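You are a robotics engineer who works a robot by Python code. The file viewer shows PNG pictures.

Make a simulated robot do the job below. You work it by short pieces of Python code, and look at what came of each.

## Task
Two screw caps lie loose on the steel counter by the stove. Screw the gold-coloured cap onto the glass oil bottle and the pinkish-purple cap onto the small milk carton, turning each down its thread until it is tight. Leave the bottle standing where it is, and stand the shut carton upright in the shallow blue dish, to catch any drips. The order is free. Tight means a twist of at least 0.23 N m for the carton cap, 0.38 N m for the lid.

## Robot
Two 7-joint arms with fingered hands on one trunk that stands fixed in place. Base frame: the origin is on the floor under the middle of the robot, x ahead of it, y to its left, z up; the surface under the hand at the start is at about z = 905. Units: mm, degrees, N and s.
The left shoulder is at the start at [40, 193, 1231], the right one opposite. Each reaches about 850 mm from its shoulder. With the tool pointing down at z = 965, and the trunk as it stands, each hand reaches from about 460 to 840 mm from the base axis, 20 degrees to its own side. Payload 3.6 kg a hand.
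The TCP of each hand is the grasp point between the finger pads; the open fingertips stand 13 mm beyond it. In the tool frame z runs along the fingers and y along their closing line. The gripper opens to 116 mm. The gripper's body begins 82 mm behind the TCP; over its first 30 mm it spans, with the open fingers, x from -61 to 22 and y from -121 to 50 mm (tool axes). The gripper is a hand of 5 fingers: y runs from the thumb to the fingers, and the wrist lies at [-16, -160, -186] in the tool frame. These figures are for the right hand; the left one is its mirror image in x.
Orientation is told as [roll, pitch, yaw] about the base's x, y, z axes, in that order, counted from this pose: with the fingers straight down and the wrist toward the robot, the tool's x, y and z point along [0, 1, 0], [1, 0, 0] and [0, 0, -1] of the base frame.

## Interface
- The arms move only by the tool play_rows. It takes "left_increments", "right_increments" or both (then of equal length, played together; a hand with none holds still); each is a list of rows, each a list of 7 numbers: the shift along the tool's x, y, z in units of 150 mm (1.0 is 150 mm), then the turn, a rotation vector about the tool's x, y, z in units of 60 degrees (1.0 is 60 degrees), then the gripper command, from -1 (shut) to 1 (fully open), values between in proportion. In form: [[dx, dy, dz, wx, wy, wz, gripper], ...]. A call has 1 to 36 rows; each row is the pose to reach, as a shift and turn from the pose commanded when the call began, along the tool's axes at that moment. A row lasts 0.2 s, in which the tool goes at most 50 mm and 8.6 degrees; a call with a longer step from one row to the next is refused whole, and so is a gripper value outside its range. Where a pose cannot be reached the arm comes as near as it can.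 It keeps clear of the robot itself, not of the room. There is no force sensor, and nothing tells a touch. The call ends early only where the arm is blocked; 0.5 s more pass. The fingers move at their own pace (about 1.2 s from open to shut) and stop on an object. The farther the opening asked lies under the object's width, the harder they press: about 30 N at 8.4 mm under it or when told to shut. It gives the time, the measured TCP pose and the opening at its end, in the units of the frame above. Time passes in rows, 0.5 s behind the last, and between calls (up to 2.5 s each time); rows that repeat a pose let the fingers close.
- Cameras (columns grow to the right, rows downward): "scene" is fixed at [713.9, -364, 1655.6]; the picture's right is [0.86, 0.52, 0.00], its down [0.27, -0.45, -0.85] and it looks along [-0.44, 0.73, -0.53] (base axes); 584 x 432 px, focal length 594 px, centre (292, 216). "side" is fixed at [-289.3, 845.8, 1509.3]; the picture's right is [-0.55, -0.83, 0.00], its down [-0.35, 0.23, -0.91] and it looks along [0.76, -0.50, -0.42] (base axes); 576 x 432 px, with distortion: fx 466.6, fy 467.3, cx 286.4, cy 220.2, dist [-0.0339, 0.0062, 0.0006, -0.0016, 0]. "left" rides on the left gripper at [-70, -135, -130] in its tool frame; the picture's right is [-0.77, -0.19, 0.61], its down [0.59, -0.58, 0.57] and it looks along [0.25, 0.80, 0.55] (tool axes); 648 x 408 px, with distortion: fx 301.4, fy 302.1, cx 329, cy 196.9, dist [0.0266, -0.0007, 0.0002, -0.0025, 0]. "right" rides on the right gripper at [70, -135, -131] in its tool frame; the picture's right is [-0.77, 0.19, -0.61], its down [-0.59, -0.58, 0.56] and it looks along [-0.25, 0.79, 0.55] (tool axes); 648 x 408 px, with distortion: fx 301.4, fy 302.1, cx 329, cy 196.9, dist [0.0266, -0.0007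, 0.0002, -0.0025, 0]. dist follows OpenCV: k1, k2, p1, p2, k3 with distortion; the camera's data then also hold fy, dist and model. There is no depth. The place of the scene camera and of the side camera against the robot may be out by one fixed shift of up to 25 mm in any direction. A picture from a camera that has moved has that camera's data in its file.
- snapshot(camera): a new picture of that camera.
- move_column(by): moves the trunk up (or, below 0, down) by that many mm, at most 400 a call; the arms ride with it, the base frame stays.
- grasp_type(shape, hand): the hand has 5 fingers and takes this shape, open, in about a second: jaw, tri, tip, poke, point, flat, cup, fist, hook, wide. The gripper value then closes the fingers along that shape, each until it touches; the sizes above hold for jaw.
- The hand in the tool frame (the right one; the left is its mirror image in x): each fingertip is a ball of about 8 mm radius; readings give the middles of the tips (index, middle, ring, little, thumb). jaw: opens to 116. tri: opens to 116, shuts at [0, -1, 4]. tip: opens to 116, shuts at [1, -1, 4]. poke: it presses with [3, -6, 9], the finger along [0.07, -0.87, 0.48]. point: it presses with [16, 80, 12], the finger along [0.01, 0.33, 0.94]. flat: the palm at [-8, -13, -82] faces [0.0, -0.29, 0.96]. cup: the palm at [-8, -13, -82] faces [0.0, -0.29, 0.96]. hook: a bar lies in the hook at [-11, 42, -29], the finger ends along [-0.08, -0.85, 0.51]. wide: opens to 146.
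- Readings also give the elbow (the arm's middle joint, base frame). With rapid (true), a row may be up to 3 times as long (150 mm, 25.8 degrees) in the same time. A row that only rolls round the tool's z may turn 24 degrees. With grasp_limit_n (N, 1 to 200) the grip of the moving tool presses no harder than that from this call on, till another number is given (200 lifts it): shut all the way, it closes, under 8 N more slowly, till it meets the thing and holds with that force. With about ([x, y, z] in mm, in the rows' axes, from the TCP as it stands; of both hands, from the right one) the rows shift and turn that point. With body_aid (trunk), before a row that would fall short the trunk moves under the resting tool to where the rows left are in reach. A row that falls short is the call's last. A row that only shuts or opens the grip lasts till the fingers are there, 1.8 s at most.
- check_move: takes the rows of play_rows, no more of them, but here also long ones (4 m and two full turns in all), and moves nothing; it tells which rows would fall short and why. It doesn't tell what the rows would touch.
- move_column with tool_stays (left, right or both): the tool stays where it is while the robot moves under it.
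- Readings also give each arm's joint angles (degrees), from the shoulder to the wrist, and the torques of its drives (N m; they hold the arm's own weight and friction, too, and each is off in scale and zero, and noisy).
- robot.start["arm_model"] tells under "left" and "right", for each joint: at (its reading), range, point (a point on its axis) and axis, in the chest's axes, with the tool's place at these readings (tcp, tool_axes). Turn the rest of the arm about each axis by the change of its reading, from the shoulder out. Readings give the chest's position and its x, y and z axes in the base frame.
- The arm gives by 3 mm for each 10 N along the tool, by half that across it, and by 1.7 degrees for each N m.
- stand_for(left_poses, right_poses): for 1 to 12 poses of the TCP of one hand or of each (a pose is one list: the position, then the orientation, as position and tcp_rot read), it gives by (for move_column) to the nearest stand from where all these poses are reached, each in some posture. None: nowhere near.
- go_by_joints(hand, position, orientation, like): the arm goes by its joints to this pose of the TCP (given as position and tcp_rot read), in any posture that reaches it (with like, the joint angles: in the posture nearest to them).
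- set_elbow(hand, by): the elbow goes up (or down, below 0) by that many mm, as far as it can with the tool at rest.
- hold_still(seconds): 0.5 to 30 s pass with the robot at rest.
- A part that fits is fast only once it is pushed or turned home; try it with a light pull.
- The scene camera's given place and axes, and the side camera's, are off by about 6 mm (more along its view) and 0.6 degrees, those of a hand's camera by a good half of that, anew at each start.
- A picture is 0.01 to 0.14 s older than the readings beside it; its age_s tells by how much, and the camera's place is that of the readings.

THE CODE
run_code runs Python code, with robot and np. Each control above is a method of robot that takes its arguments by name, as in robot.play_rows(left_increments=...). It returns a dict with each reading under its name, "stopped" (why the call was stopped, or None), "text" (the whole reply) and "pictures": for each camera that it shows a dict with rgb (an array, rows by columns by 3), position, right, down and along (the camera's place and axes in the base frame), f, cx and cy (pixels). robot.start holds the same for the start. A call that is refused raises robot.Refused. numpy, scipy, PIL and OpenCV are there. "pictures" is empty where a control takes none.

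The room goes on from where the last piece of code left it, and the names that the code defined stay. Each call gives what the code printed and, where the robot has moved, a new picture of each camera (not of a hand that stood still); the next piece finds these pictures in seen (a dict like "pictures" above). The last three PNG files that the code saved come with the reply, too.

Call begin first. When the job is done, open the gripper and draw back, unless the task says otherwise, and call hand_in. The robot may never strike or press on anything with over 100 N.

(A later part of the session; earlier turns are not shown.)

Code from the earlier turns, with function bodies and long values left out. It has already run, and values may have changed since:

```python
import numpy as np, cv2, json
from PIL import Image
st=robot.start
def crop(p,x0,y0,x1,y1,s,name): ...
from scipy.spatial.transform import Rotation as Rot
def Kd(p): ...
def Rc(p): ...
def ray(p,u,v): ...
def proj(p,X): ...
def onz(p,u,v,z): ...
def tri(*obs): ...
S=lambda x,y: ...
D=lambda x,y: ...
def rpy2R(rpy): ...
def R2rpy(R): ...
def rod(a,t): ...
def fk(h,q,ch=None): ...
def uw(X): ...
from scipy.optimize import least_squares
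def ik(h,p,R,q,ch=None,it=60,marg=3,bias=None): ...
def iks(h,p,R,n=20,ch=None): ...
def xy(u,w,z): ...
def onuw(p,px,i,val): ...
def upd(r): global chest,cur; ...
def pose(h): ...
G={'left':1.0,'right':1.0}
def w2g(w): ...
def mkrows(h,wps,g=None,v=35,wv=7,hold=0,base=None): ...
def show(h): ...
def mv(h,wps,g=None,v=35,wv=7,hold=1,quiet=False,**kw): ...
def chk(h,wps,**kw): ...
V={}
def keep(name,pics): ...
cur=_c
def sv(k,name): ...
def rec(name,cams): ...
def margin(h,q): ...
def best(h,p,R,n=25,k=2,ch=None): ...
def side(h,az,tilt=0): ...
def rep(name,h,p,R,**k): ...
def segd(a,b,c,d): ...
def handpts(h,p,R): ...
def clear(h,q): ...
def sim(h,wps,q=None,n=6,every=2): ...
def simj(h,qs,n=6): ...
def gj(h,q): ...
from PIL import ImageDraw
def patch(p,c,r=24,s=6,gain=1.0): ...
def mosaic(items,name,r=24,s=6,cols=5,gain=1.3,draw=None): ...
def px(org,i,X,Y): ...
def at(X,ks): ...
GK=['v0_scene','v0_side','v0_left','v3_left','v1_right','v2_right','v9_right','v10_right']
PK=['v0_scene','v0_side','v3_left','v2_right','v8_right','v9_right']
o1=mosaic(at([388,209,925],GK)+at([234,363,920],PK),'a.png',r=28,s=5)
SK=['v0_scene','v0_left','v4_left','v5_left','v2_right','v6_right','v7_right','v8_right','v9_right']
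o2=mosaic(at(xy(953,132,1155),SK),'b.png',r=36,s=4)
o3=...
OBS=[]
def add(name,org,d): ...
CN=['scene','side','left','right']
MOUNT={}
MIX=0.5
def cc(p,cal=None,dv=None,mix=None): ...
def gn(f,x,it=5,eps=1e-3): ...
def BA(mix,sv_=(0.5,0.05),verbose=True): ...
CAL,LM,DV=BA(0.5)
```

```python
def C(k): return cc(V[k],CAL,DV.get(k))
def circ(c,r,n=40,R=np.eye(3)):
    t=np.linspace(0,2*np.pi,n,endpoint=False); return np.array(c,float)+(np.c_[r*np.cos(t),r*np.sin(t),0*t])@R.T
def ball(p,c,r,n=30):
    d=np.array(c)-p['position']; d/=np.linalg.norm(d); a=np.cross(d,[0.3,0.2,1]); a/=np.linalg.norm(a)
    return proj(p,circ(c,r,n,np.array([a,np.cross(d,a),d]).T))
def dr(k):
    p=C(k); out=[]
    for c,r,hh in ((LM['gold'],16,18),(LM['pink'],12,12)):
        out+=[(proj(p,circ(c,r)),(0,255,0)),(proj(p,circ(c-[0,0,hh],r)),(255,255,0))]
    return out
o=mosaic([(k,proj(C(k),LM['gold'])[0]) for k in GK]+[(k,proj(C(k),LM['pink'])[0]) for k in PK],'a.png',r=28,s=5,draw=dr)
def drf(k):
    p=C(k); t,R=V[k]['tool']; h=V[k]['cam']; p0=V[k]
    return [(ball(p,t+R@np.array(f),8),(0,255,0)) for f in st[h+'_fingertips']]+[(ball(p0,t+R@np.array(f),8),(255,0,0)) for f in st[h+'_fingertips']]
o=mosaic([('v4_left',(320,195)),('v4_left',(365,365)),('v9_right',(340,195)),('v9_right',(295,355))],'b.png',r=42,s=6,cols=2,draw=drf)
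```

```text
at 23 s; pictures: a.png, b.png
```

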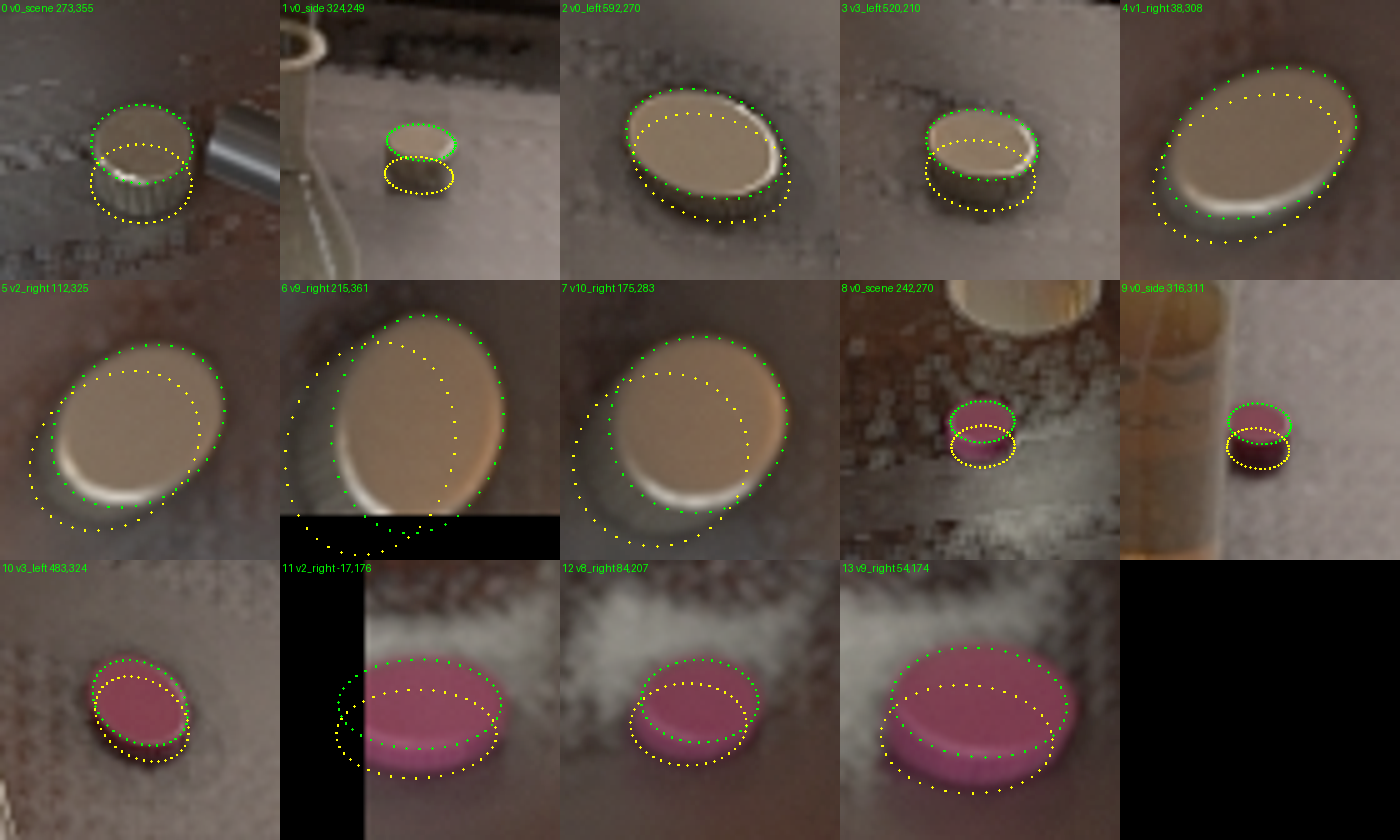

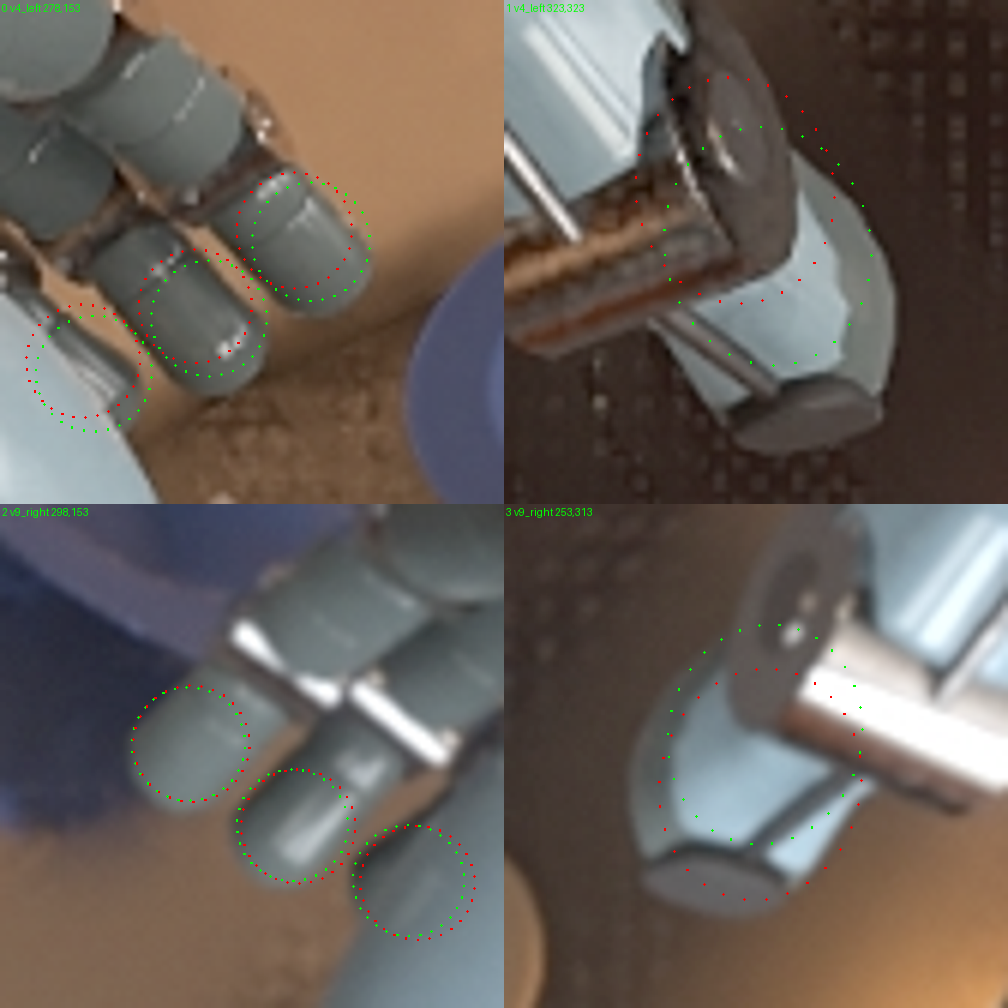

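```python
X,e=tri((C('v0_scene'),316,383),(C('v0_left'),623,213),(C('v1_right'),168,332),(C('v2_right'),226,394),(C('v3_left'),566,168)); print('tip',X,uw(X),e); HT=X
X,e=tri((C('v0_left'),533,171),(C('v1_right'),270,284),(C('v2_right'),346,385),(C('v3_left'),510,141)); print('root',X,uw(X),e); HR=X
g=LM['gold']
for y in (0,15,30,45):
    R=rpy2R([0,0,y]); p=np.r_[g[:2],927]
    print(y,[np.round(R.T@(HT+(HR-HT)*t-p)).tolist() for t in (0,.3,.6,1)])
B=LM['ring'].copy()
def drb(k):
    p=C(k); return [(proj(p,circ([B[0],B[1],z],r,60)),col) for z,r,col in ((912,30,(0,255,0)),(1075,30,(0,255,0)),(B[2],15.5,(255,0,0)),(1157,13,(0,255,255)))]
o=mosaic([(k,proj(C(k),[B[0],B[1],1035])[0]) for k in ('v0_scene','v0_side','v8_right')],'a.png',r=85,s=3,cols=3,draw=drb)
o=mosaic([(k,proj(C(k),B)[0]) for k in ('v0_scene','v0_side','v3_left','v4_left','v5_left','v6_right','v7_right','v8_right')],'b.png',r=42,s=4,cols=4,draw=drb)
r=upd(robot.grasp_type(shape='tri',hand='right')); print(r['right_fingertips'],r['right_width'])
```

```text
tip [ 444.7  142.7 1023.3] [ 415.4 -213.5 1023.3] [1.9, 2.4, 1.9, 2.0, 1.1]
root [610.3 148.5 993.7] [ 536.6 -326.6  993.7] [4.8, 2.7, 6.3, 5.7]
0 [[-62.0, 57.0, -96.0], [-60.0, 107.0, -87.0], [-59.0, 156.0, -79.0], [-56.0, 222.0, -67.0]]
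15 [[-75.0, 39.0, -96.0], [-86.0, 87.0, -87.0], [-97.0, 136.0, -79.0], [-112.0, 200.0, -67.0]]
30 [[-82.0, 18.0, -96.0], [-105.0, 62.0, -87.0], [-129.0, 106.0, -79.0], [-160.0, 165.0, -67.0]]
45 [[-84.0, -4.0, -96.0], [-118.0, 33.0, -87.0], [-152.0, 69.0, -79.0], [-197.0, 118.0, -67.0]]
[[9.7, 65.8, 5.3], [-9.6, 65.9, 5.2], [-25.5, -25.0, -46.1], [-36.9, -28.9, -52.8], [0.1, -66.2, 3.5]] 106.9
at 24 s; pictures: scene, side, a.png, b.png
```

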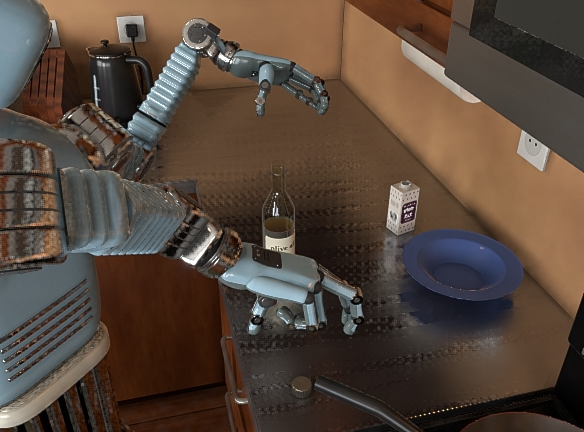

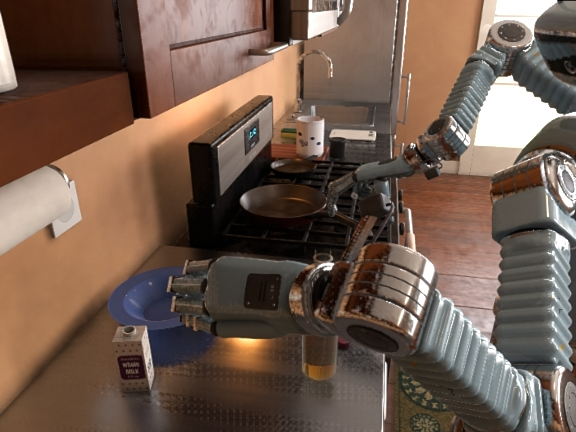

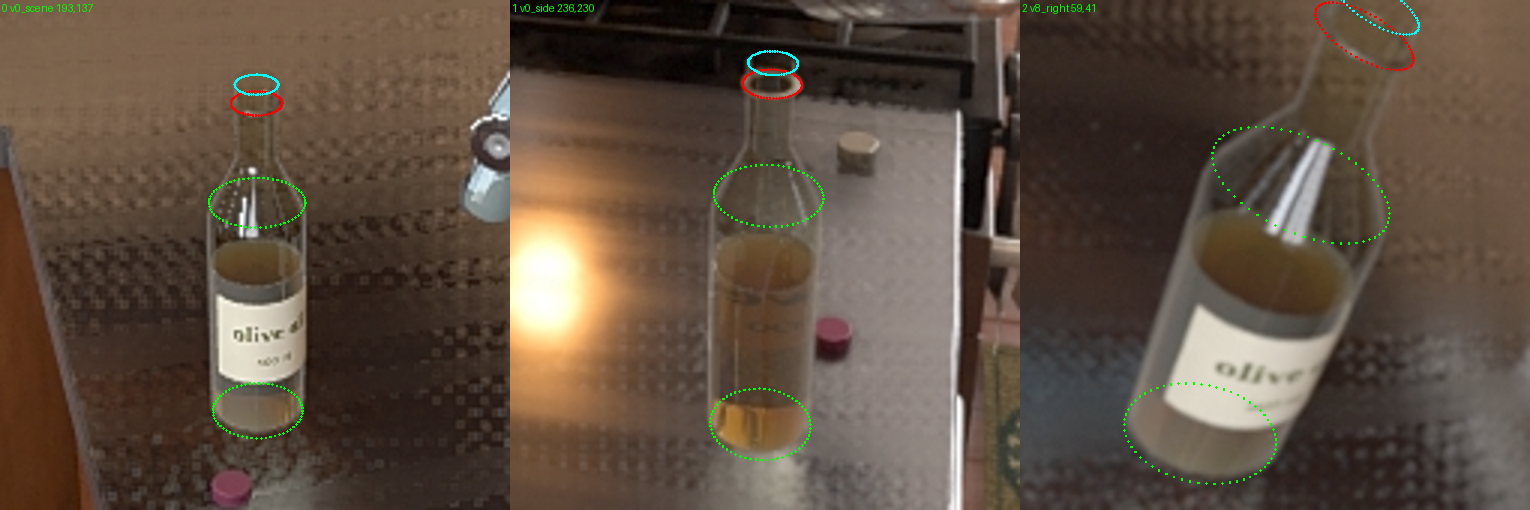

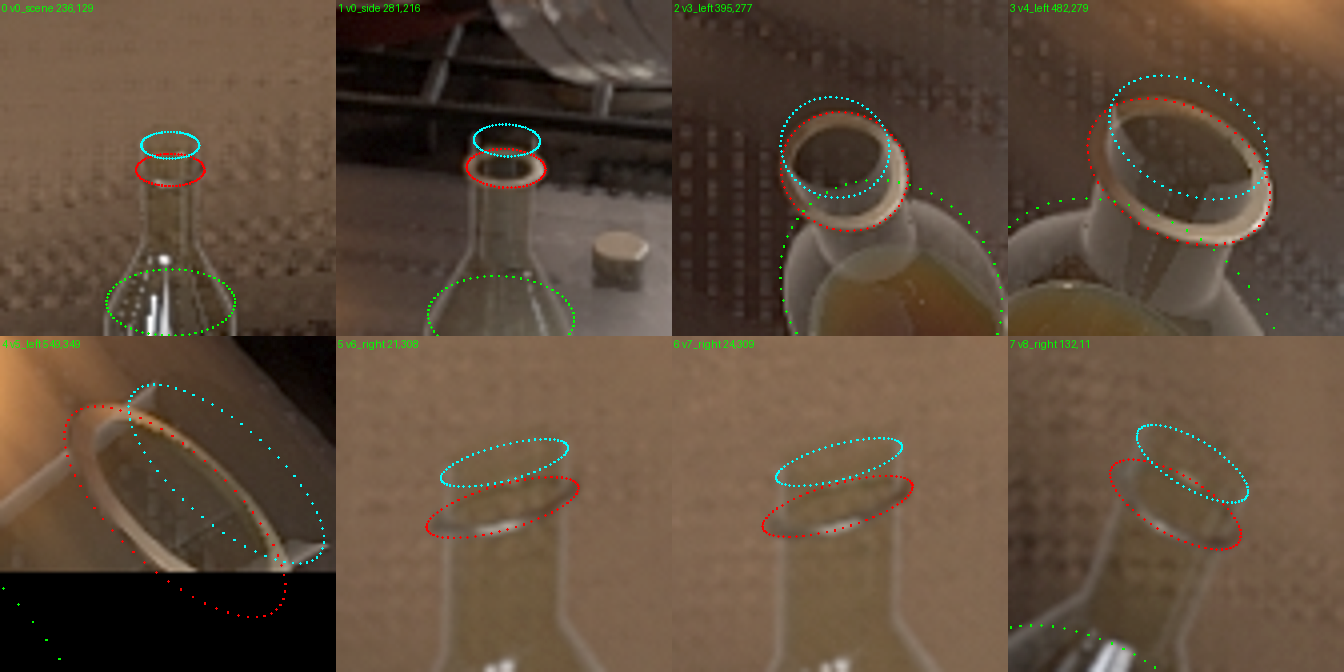

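```python
def grip(h,w,n=3,**kw):
    g=w2g(w); r=upd(robot.play_rows(**{h+'_increments':[[0,0,0,0,0,0,g]]*n},**kw)); G[h]=g
    print(h,'asked',w,'width',r[h+'_width'],r[h+'_fingertips']); return r
upd(robot.set_elbow(hand='right',by=-120)); show('right')
for w in (80,60,45,30,22): 
    grip('right',w,4)
    if w in(45,30): rec(f'g{w}',['right'])
o=mosaic([('g45_right',(330,250)),('g30_right',(330,250))],'a.png',r=80,s=4,cols=2)
```

```text
right [ 399.9  179.  1080. ] [-0.1  0.1 34.9] w 116.1 q [ 98.6  27.4 -80.7 122.1  44.5 -75.4  90.2] elb [ 369.8 -196.2 1311.7] t 25.4
right asked 80 width 78.4 [[9.0, 47.9, 4.9], [-9.9, 46.7, 3.5], [-25.4, -25.8, -51.3], [-36.8, -28.8, -60.5], [-0.1, -48.6, 5.2]]
right asked 60 width 59.5 [[8.7, 36.8, 5.1], [-9.7, 37.8, 4.1], [-24.8, -26.8, -50.7], [-36.8, -28.8, -60.5], [0.2, -37.9, 4.9]]
right asked 45 width 46.2 [[9.5, 30.6, 5.0], [-8.9, 30.3, 4.2], [-24.8, -26.8, -50.7], [-36.8, -28.8, -60.5], [-0.1, -30.7, 5.3]]
right asked 30 width 30.4 [[9.5, 22.4, 5.4], [-9.6, 23.7, 4.0], [-25.8, -27.1, -51.2], [-36.8, -28.8, -60.5], [0.0, -23.8, 3.9]]
right asked 22 width 22.4 [[8.7, 18.5, 5.0], [-9.6, 19.5, 4.3], [-26.4, -25.7, -50.5], [-36.8, -28.8, -60.5], [0.8, -20.2, 6.0]]
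at 33 s; pictures: scene, right, side, a.png
```

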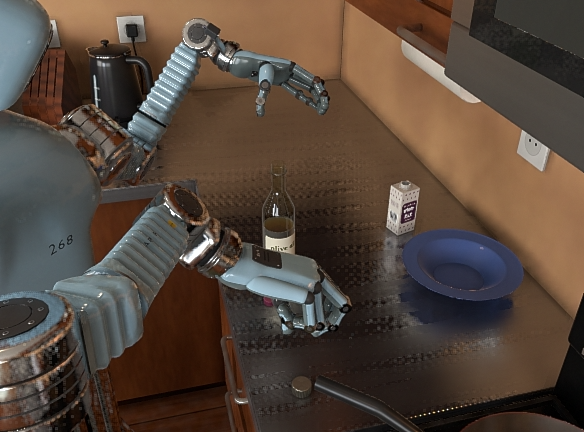

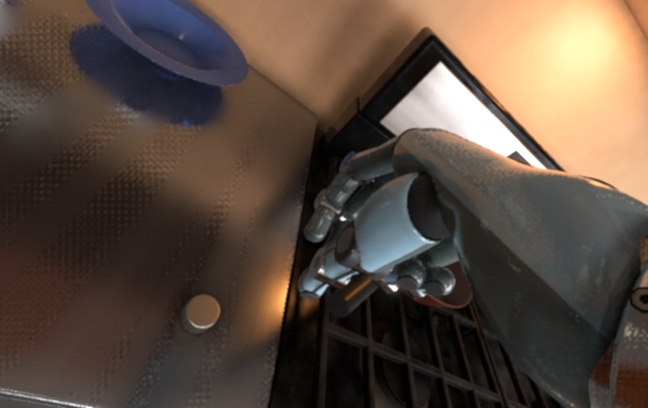

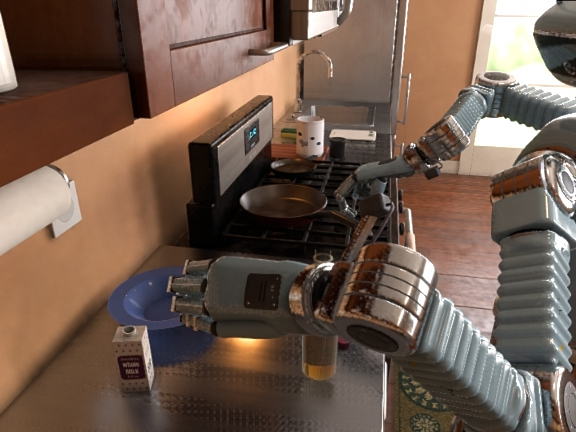

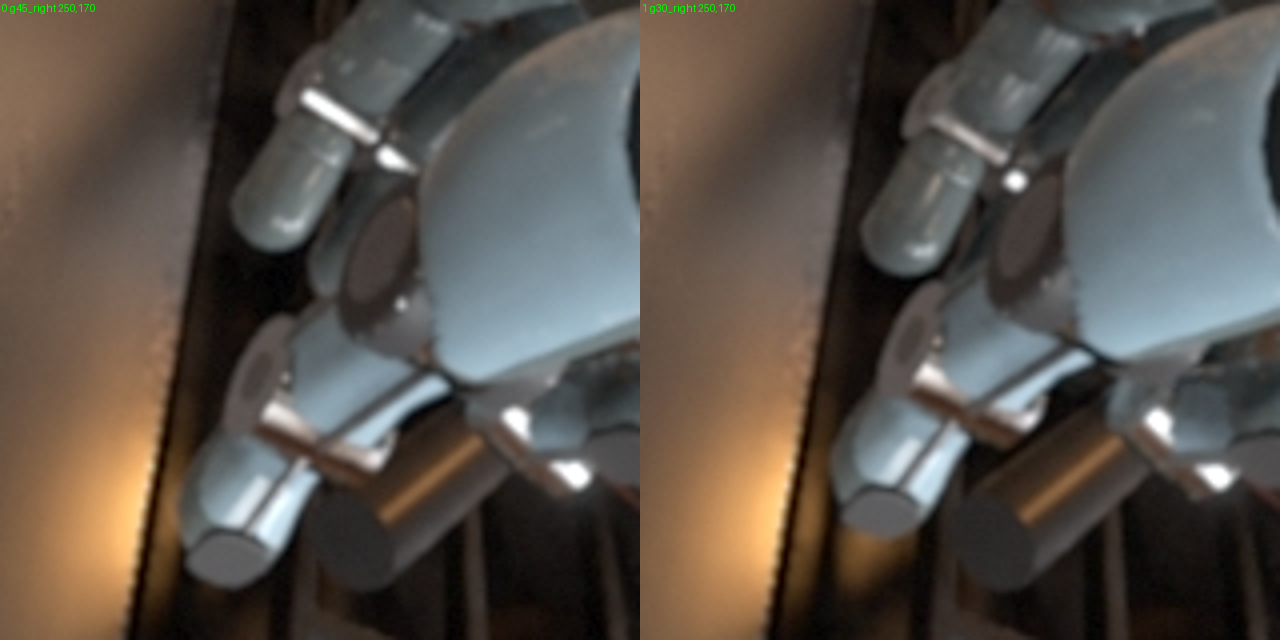

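```python
grip('right',56)
Rg=rpy2R([0,0,40]); g=LM['gold']
pg=np.r_[g[:2],928]-Rg@[0,0.6,0]
W=[(pg+Rg@[25,0,-130],Rg),(pg+Rg@[22,0,-55],Rg)]
sim('right',W,every=6); mv('right',W,v=20,hold=3); rec('v11',['right','scene','side'])
def dr(k):
    p=C(k); out=[]
    for c,r,hh in ((LM['gold'],15.7,17),(LM['pink'],12.3,10)):
        out+=[(proj(p,circ(c,r)),(0,255,0)),(proj(p,circ(c-[0,0,hh],r)),(255,255,0))]
    t,R=pose('right')
    out+=[(ball(p,t+R@np.array(cur['right_fingertips'][i]),8),(0,255,255)) for i in (0,1,4)]
    return out
o=mosaic([(k,proj(C(k),g+[0,0,25])[0]) for k in ('v11_right','v11_scene','v11_side')],'a.png',r=64,s=4,cols=3,draw=dr)
```

```text
right asked 56 width 56.6 [[8.8, 36.2, 5.0], [-9.0, 36.0, 4.7], [-26.4, -25.7, -50.5], [-36.8, -28.8, -60.5], [-0.1, -36.5, 5.2]]
[ 98.  19. -82. 118.  41. -74.  91.] e 0 elb [ 368. -154. 1299.] armbot 203 handbot 215 cab 217 lowhand 1053 lowarm 1189
-
[ 91.  16. -91. 115.  30. -72.  94.] e 0 elb [ 368. -151. 1248.] armbot 206 handbot 216 cab 275 lowhand 978 lowarm 1114
-
right [373.1 222.3 982.8] [ 0.   0.2 40.1] w 56.6 q [ 90.3  16.  -90.3 115.2  29.9 -71.8  93.1] elb [ 367.  -150.4 1246. ] t 36.2
at 36 s; pictures: scene, right, side, a.png
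```

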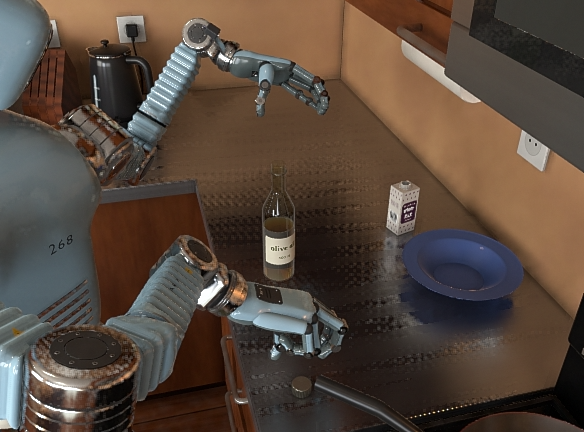

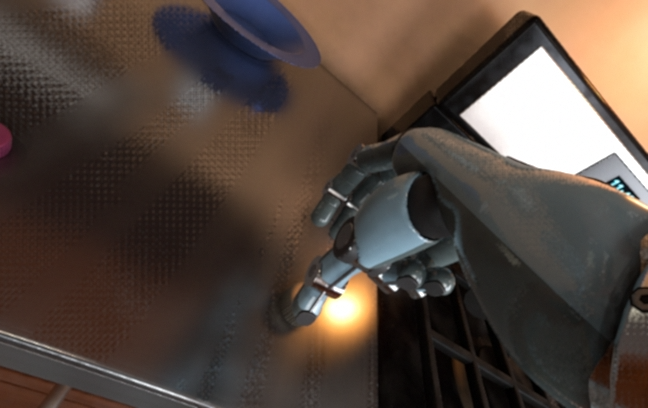

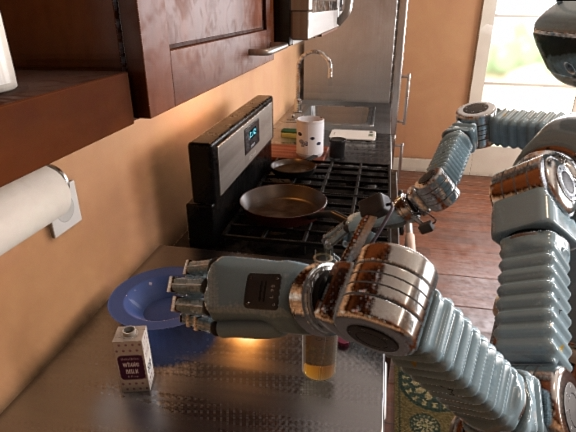

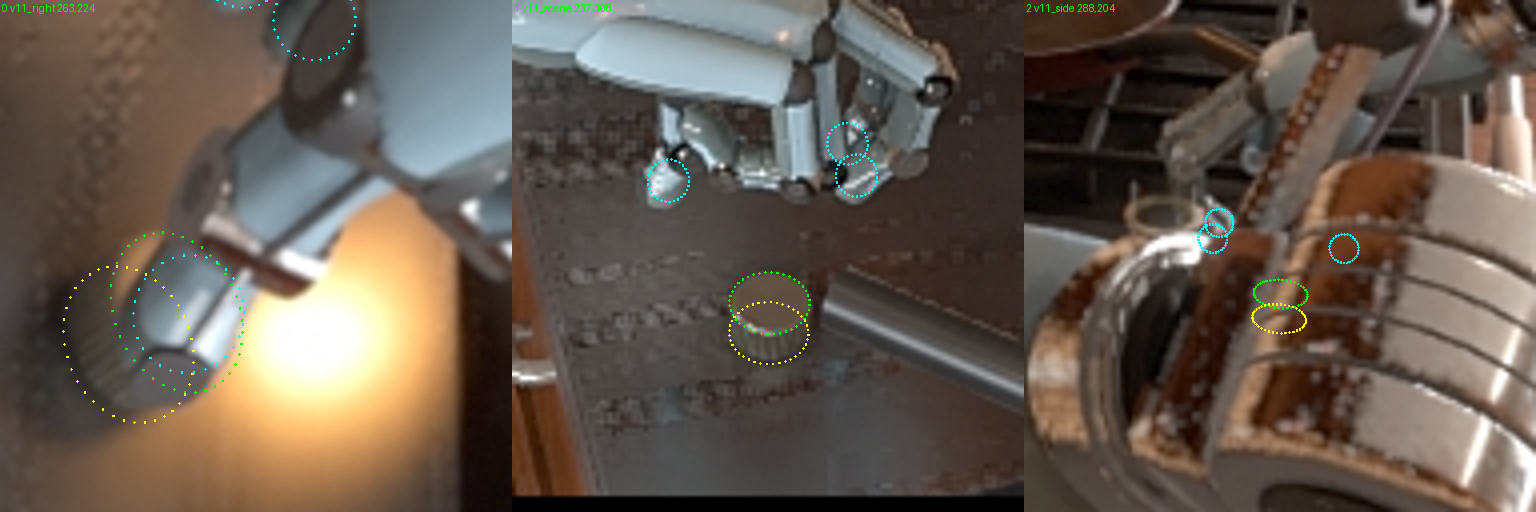

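```python
mv('right',[(pg+Rg@[8,0,-18],Rg),(pg+Rg@[0,0,-14],Rg)],v=10,hold=3); rec('v12',['right','scene'])
print(cur['right_joint torques'])
o=mosaic([(k,proj(C(k),g+[0,0,10])[0]) for k in ('v12_right','v12_scene')],'a.png',r=64,s=5,cols=2,draw=dr)
```

```text
right [388.  203.6 941.8] [-0.1 -0.1 40. ] w 56.6 q [ 85.4  17.7 -95.  113.2  22.8 -67.8  93.5] elb [ 361.5 -171.2 1223.9] t 37.9
[14.04, 3.89, 6.91, 2.35, -1.13, -0.18, -0.08]
at 38 s; pictures: scene, right, side, a.png
```

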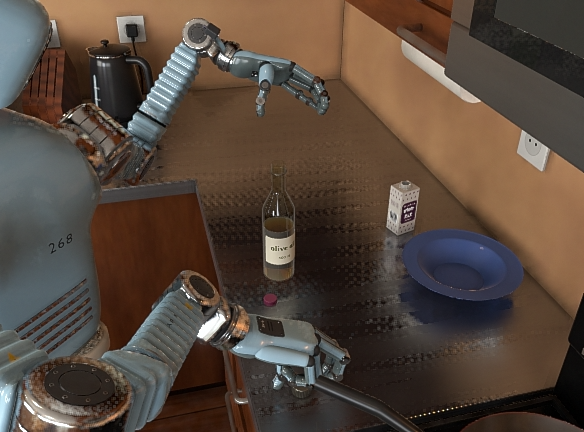

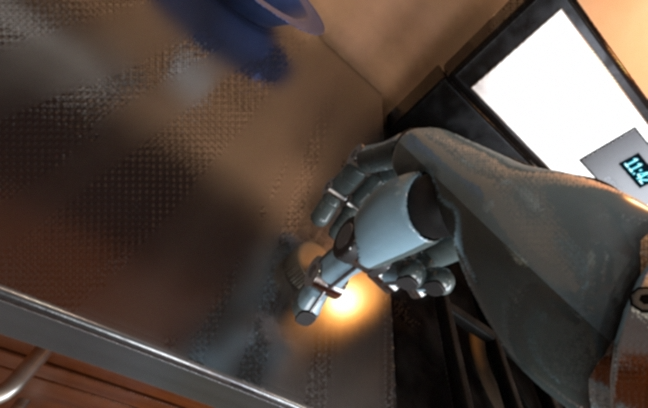

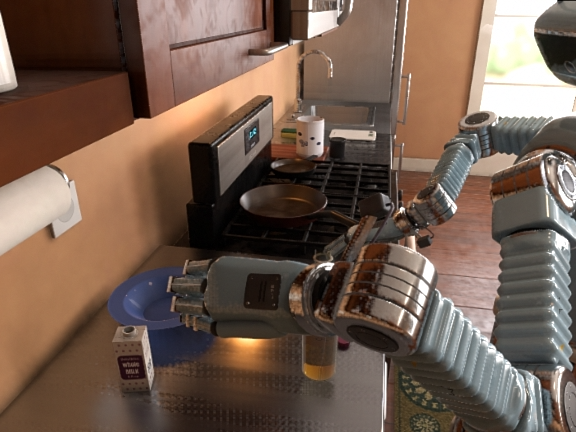

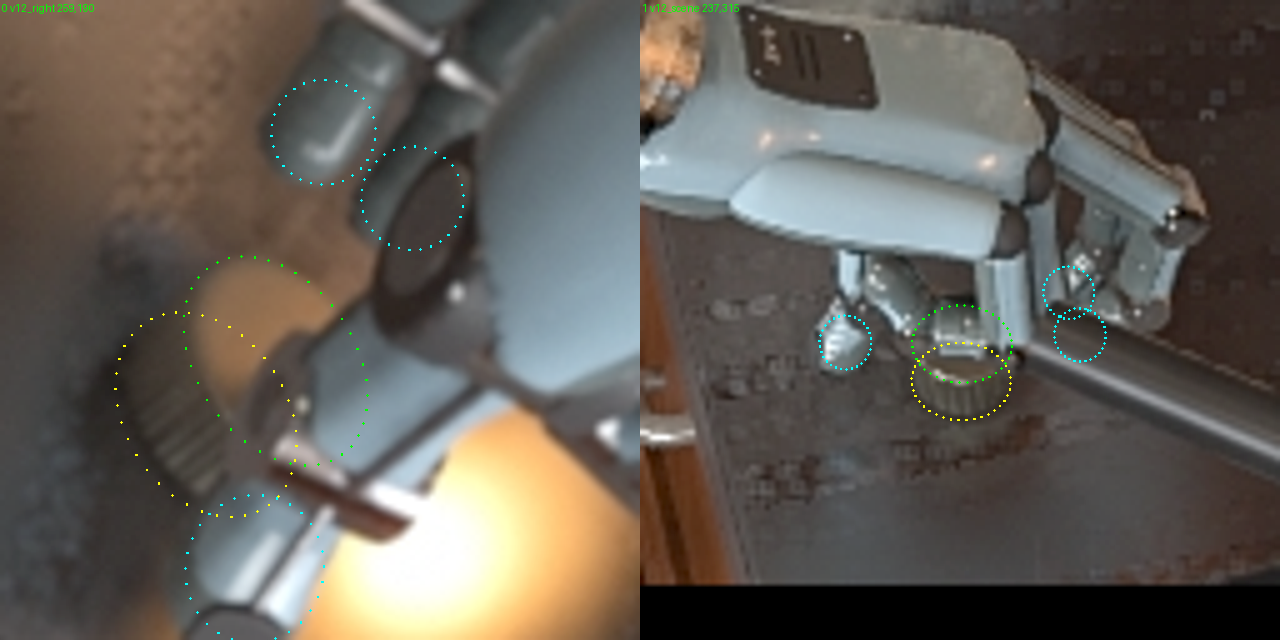

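```python
mv('right',[(pg,Rg)],v=7,hold=3); print(cur['right_joint torques'])
grip('right',36,2); grip('right',27,2); grip('right',18,3); show('right'); print(cur['right_joint torques'])
rec('v13',['right','scene'])
o=mosaic([(k,proj(C(k),g+[0,0,0])[0]) for k in ('v13_right','v13_scene')],'a.png',r=50,s=6,cols=2,draw=dr)
```

```text
right [385.2 203.6 927.8] [ 0.3 -0.2 39.9] w 56.6 q [ 83.5  17.2 -95.9 112.2  20.7 -67.   93.9] elb [ 362.  -172.8 1211.2] t 39.0
[13.42, 4.67, 6.67, 2.51, -0.99, -0.04, -0.12]
right asked 36 width 37.2 [[9.1, 26.3, 4.3], [-9.0, 26.2, 4.8], [-24.9, -26.3, -51.5], [-36.8, -28.8, -60.5], [-0.2, -26.6, 4.3]]
right asked 27 width 25.1 [[9.2, 20.2, 3.6], [-8.6, 20.8, 3.7], [-24.8, -28.0, -58.4], [-37.0, -28.1, -65.9], [0.5, -22.0, 4.4]]
right asked 18 width 23.0 [[9.6, 19.5, 4.9], [-9.6, 19.6, 4.9], [-26.6, -24.0, -65.1], [-37.6, -27.5, -72.1], [0.1, -19.6, 4.2]]
right [385.1 203.8 928.2] [ 0.3 -0.3 39.9] w 23.0 q [ 83.5  17.2 -95.9 112.2  20.7 -67.   93.9] elb [ 362.  -172.8 1211.2] t 42.8
[13.0, 4.25, 6.22, 2.23, -0.7, -0.2, -0.11]
at 43 s; pictures: scene, right, side, a.png
```

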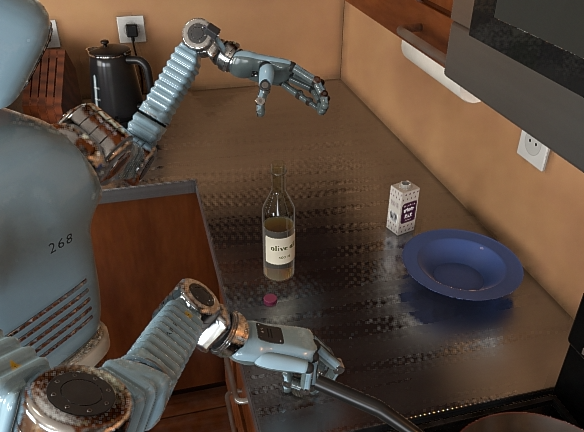

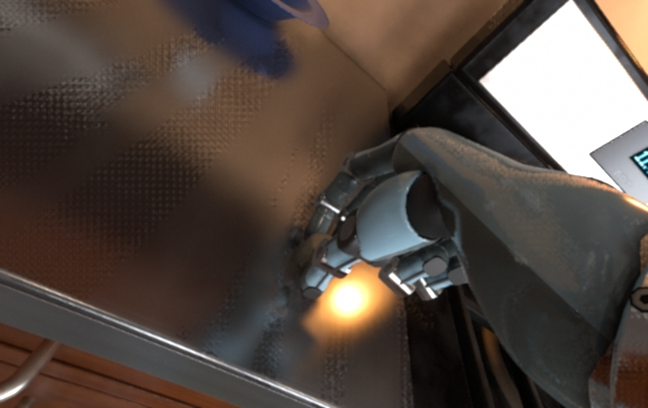

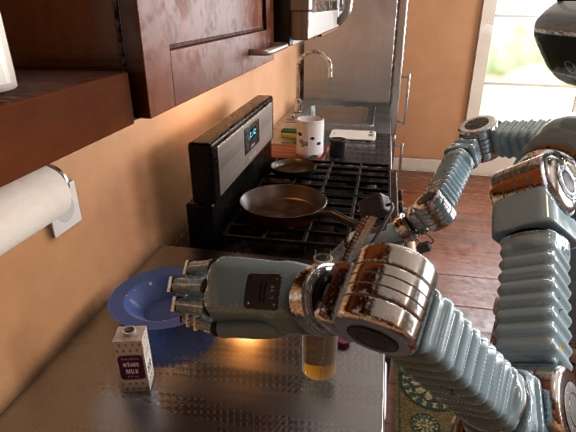

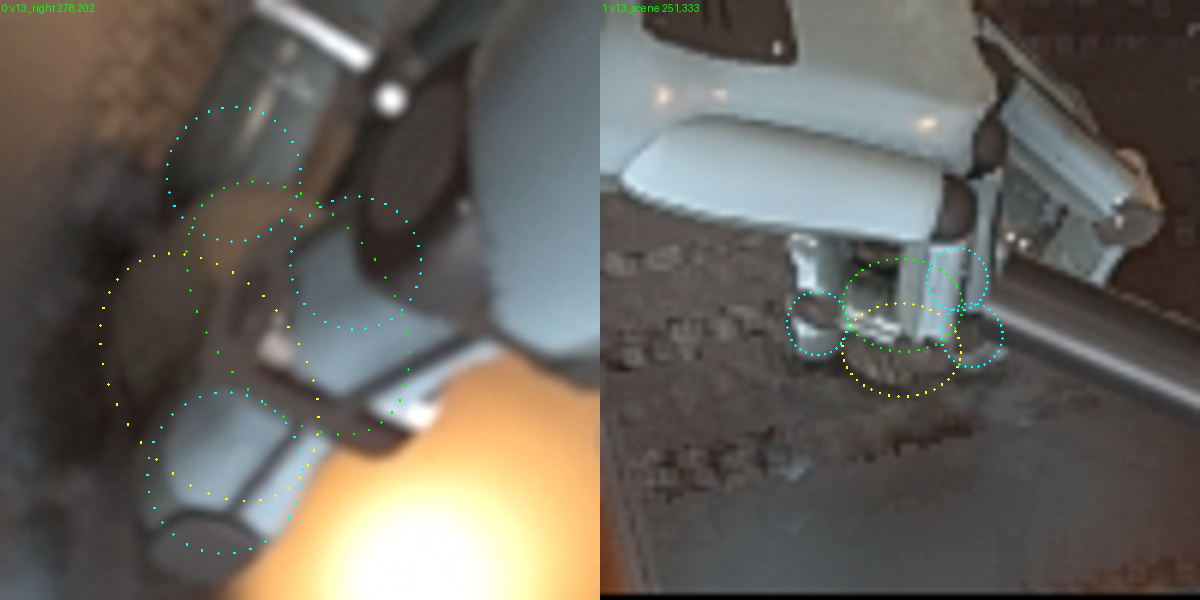

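```python
p,R=pose('right')
mv('right',[(p+[0,0,12],R),(p+R@[25,0,-50],R),(p+R@[40,0,-140],R)],v=15,hold=3); print(cur['right_fingertips'])
rec('v14',['right','scene','side'])
def drh(k,h='right',off=(0,0.5,-0.5),r=15.5,hh=17):
    p=C(k); t,R=pose(h); out=[(proj(p,circ(t+R@off,r,40,R)),(0,255,0)),(proj(p,circ(t+R@(np.array(off)+[0,0,hh]),r,40,R)),(255,255,0))]
    return out
o=mosaic([(k,proj(C(k),pose('right')[0])[0]) for k in ('v14_right','v14_scene','v14_side')],'a.png',r=42,s=6,cols=3,draw=drh)
```

```text
right [ 359.9  234.1 1066.9] [ 0.2 -0.2 39.9] w 23.0 q [ 99.9  17.3 -80.5 117.9  43.  -76.   91. ] elb [ 363. -145. 1302.] t 46.0
[[9.6, 19.5, 4.9], [-9.0, 19.8, 3.8], [-26.6, -24.0, -65.1], [-37.6, -27.5, -72.1], [-0.8, -19.4, 3.6]]
at 46 s; pictures: scene, right, side, a.png
```

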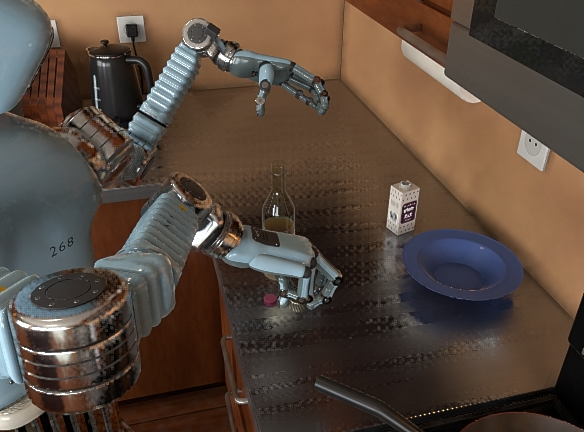

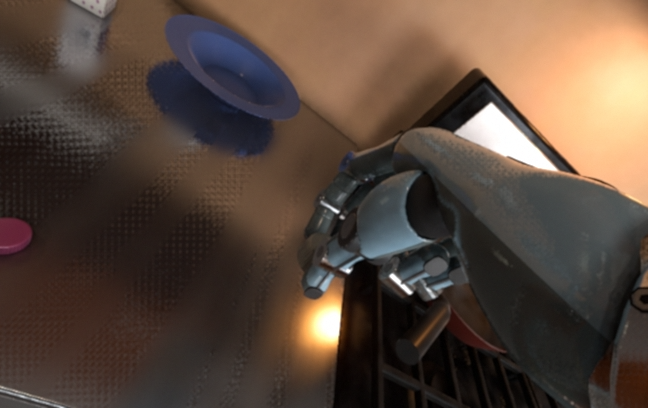

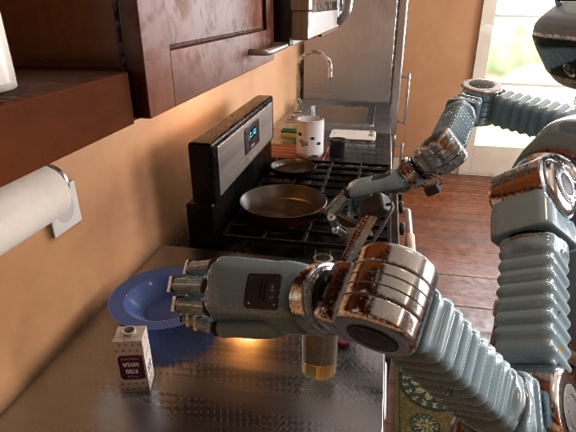

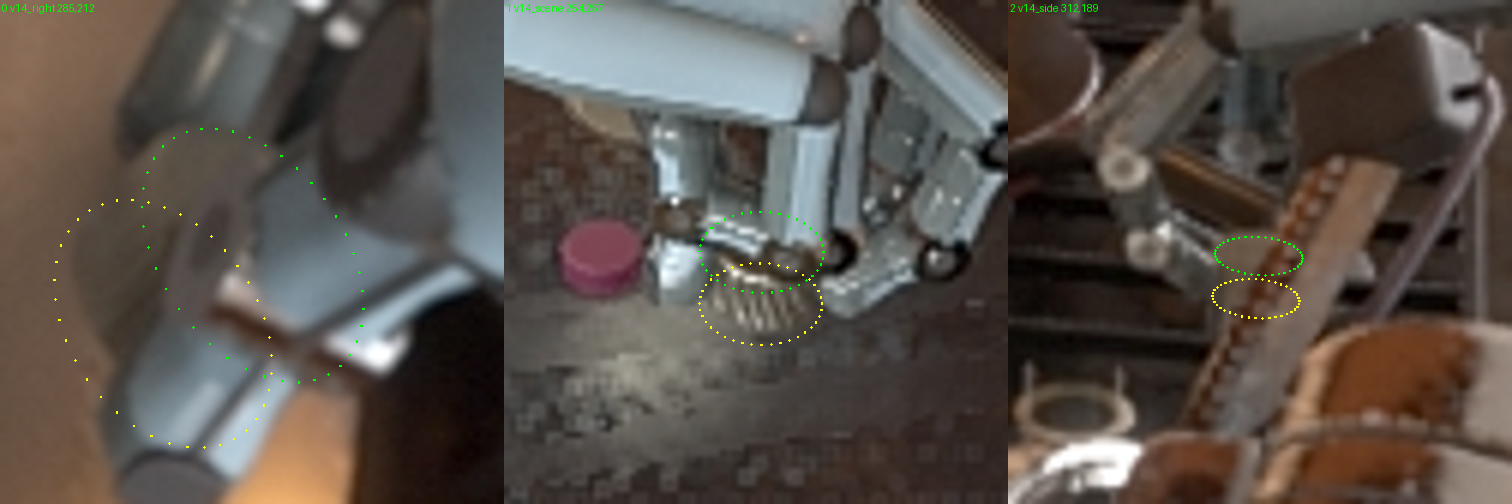

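```python
BOT=B[:2].copy()
Rl=side('left',-50,0); pl=np.r_[BOT,1030]
W=[(pl+Rl@[-50,0,-160],side('left',-50,15)),(pl+Rl@[0,0,-100],Rl)]
sim('left',W+[(pl,Rl)],every=3); r=chk('left',W+[(pl,Rl)])
mv('left',W,v=25,hold=3); rec('v15',['left'])
print(clear('left',cur['left_joint angles']))
```

```text
[-29.  32.  98.  95. 103. -94.  18.] e 0 elb [-131.  370. 1048.] armbot 171 handbot 137 cab 174 lowhand 1095 lowarm 993
[-25.  24.  97.  89. 109. -98.  13.] e 0 elb [-117.  334. 1013.] armbot 174 handbot 135 cab 255 lowhand 1029 lowarm 958
-
[-21.  17.  95.  91. 110. -97.  15.] e 0 elb [-98. 305. 988.] armbot 147 handbot 109 cab 258 lowhand 998 lowarm 933
[-17.  11.  94.  92. 110. -96.  15.] e 0 elb [-77. 275. 968.] armbot 118 handbot 85 cab 270 lowhand 969 lowarm 913
-
[-14.   4.  92. 103. 108. -93.  17.] e 0 elb [-61. 238. 954.] armbot 69 handbot 49 cab 270 lowhand 969 lowarm 899
[-11.  -3.  90. 112. 105. -90.  19.] e 0 elb [-44. 202. 946.] armbot 22 handbot 35 cab 270 lowhand 969 lowarm 891
-
every row is in reach
left fingertips at the last pose, as now bent (base frame): [[254.0, 482.0, 1039.0], [254.0, 482.0, 1020.0], [251.0, 486.0, 1002.0], [238.0, 501.0, 986.0], [151.0, 397.0, 1030.0]]
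left [ 135.2  519.4 1029.4] [-90.   -0.3  40. ] w 116.0 q [-16.8  10.7  93.7  92.4 110.7 -95.8  14.4] elb [-78.7 275.9 969.4] t 48.6
armbot 117 handbot 83 cab 270 lowhand 969 lowarm 913
at 49 s; pictures: scene, left, side
```

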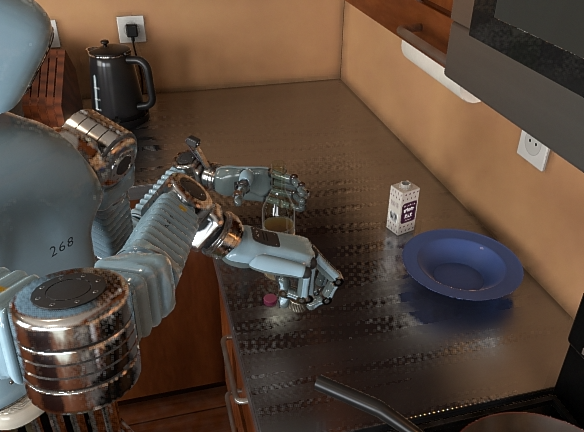

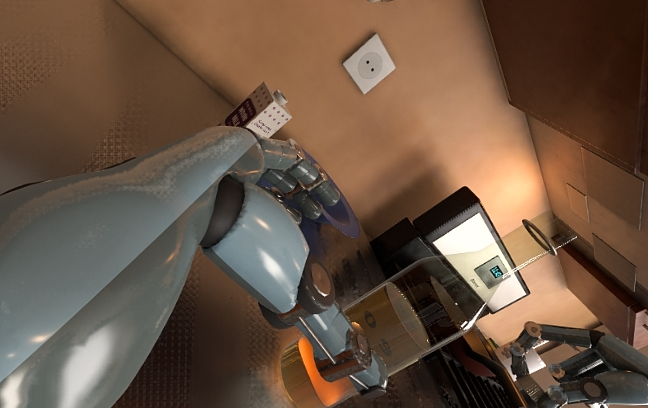

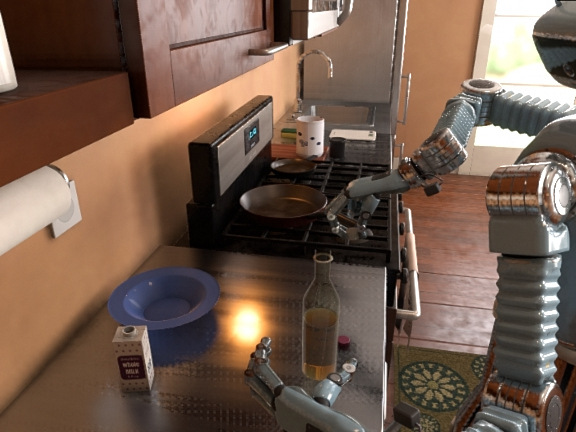

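```python
upd(robot.set_elbow(hand='left',by=50)); show('left')
mv('left',[(pl,Rl)],v=20,hold=3); rec('v16',['left','side','scene'])
def drb(k):
    p=C(k); return [(proj(p,circ([B[0],B[1],z],r,60)),col) for z,r,col in ((912,30.5,(0,255,0)),(1075,30.5,(0,255,0)),(B[2],15,(255,0,0)),(1157,12.5,(0,255,255)))]
o=mosaic([(k,proj(C(k),B)[0]) for k in ('v15_left','v16_left')],'a.png',r=70,s=5,cols=2,draw=drb)
```

```text
left [ 134.7  519.7 1029.5] [-90.   -0.4  39.8] w 116.0 q [-34.9  13.3  71.8  92.1 129.1 -77.9   4.1] elb [-160.6  273.4 1015.6] t 49.6
left [ 200.3  442.4 1030.1] [-90.    0.2  40.1] w 116.0 q [-33.8   1.9  64.7 112.7 120.2 -67.    9.9] elb [-149.2  216.2  993.7] t 51.5
at 52 s; pictures: scene, left, side, a.png
```

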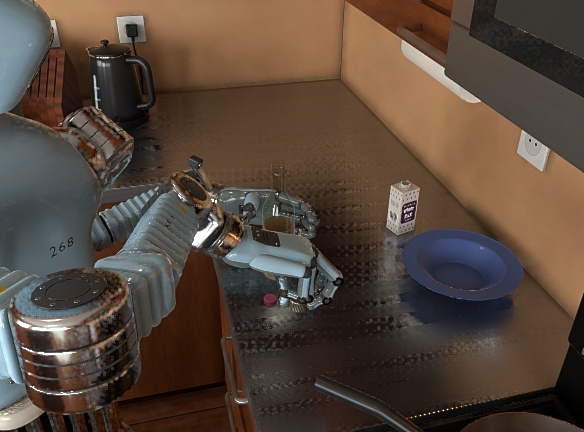

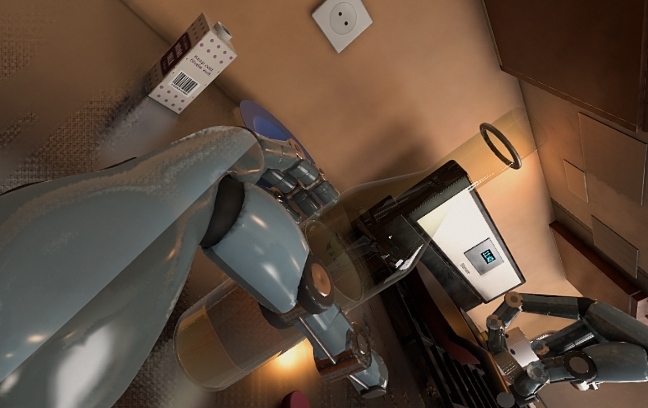

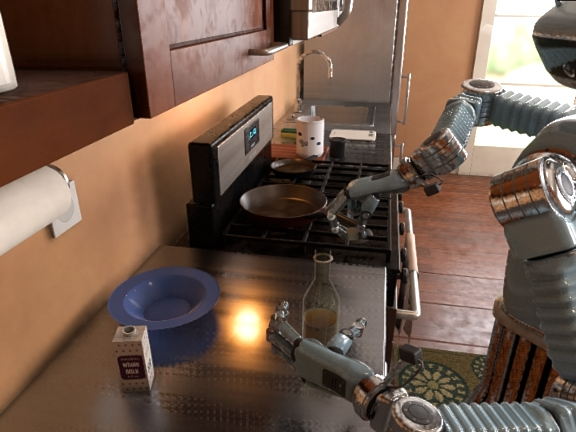

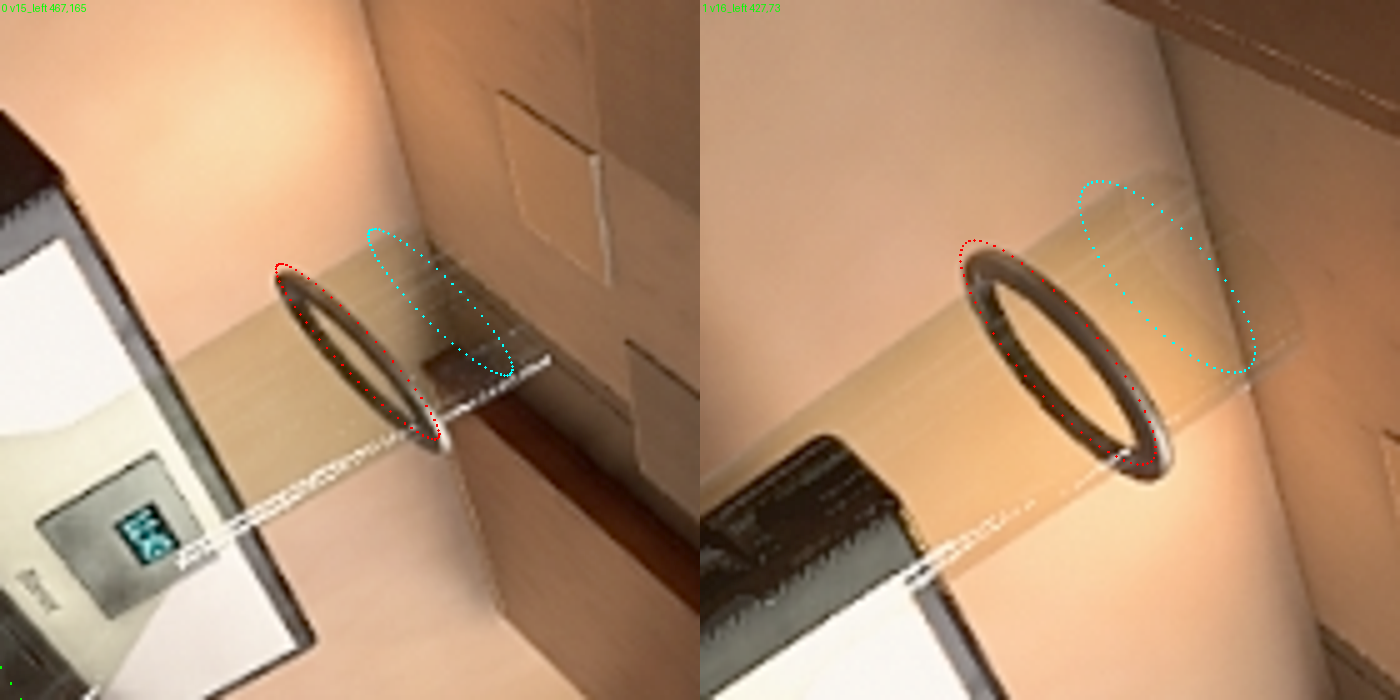

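```python
add('ring',o,{0:(362,359),1:(1068,365)})
o=mosaic([('v15_left',(368,64)),('v16_left',(341,20)),('v15_left',(270,108)),('v16_left',(212,45)),('v16_side',(322,262)),('v16_scene',(534,150))],'a.png',r=36,s=6,cols=3)
```

```text
at 52 s; pictures: a.png
```

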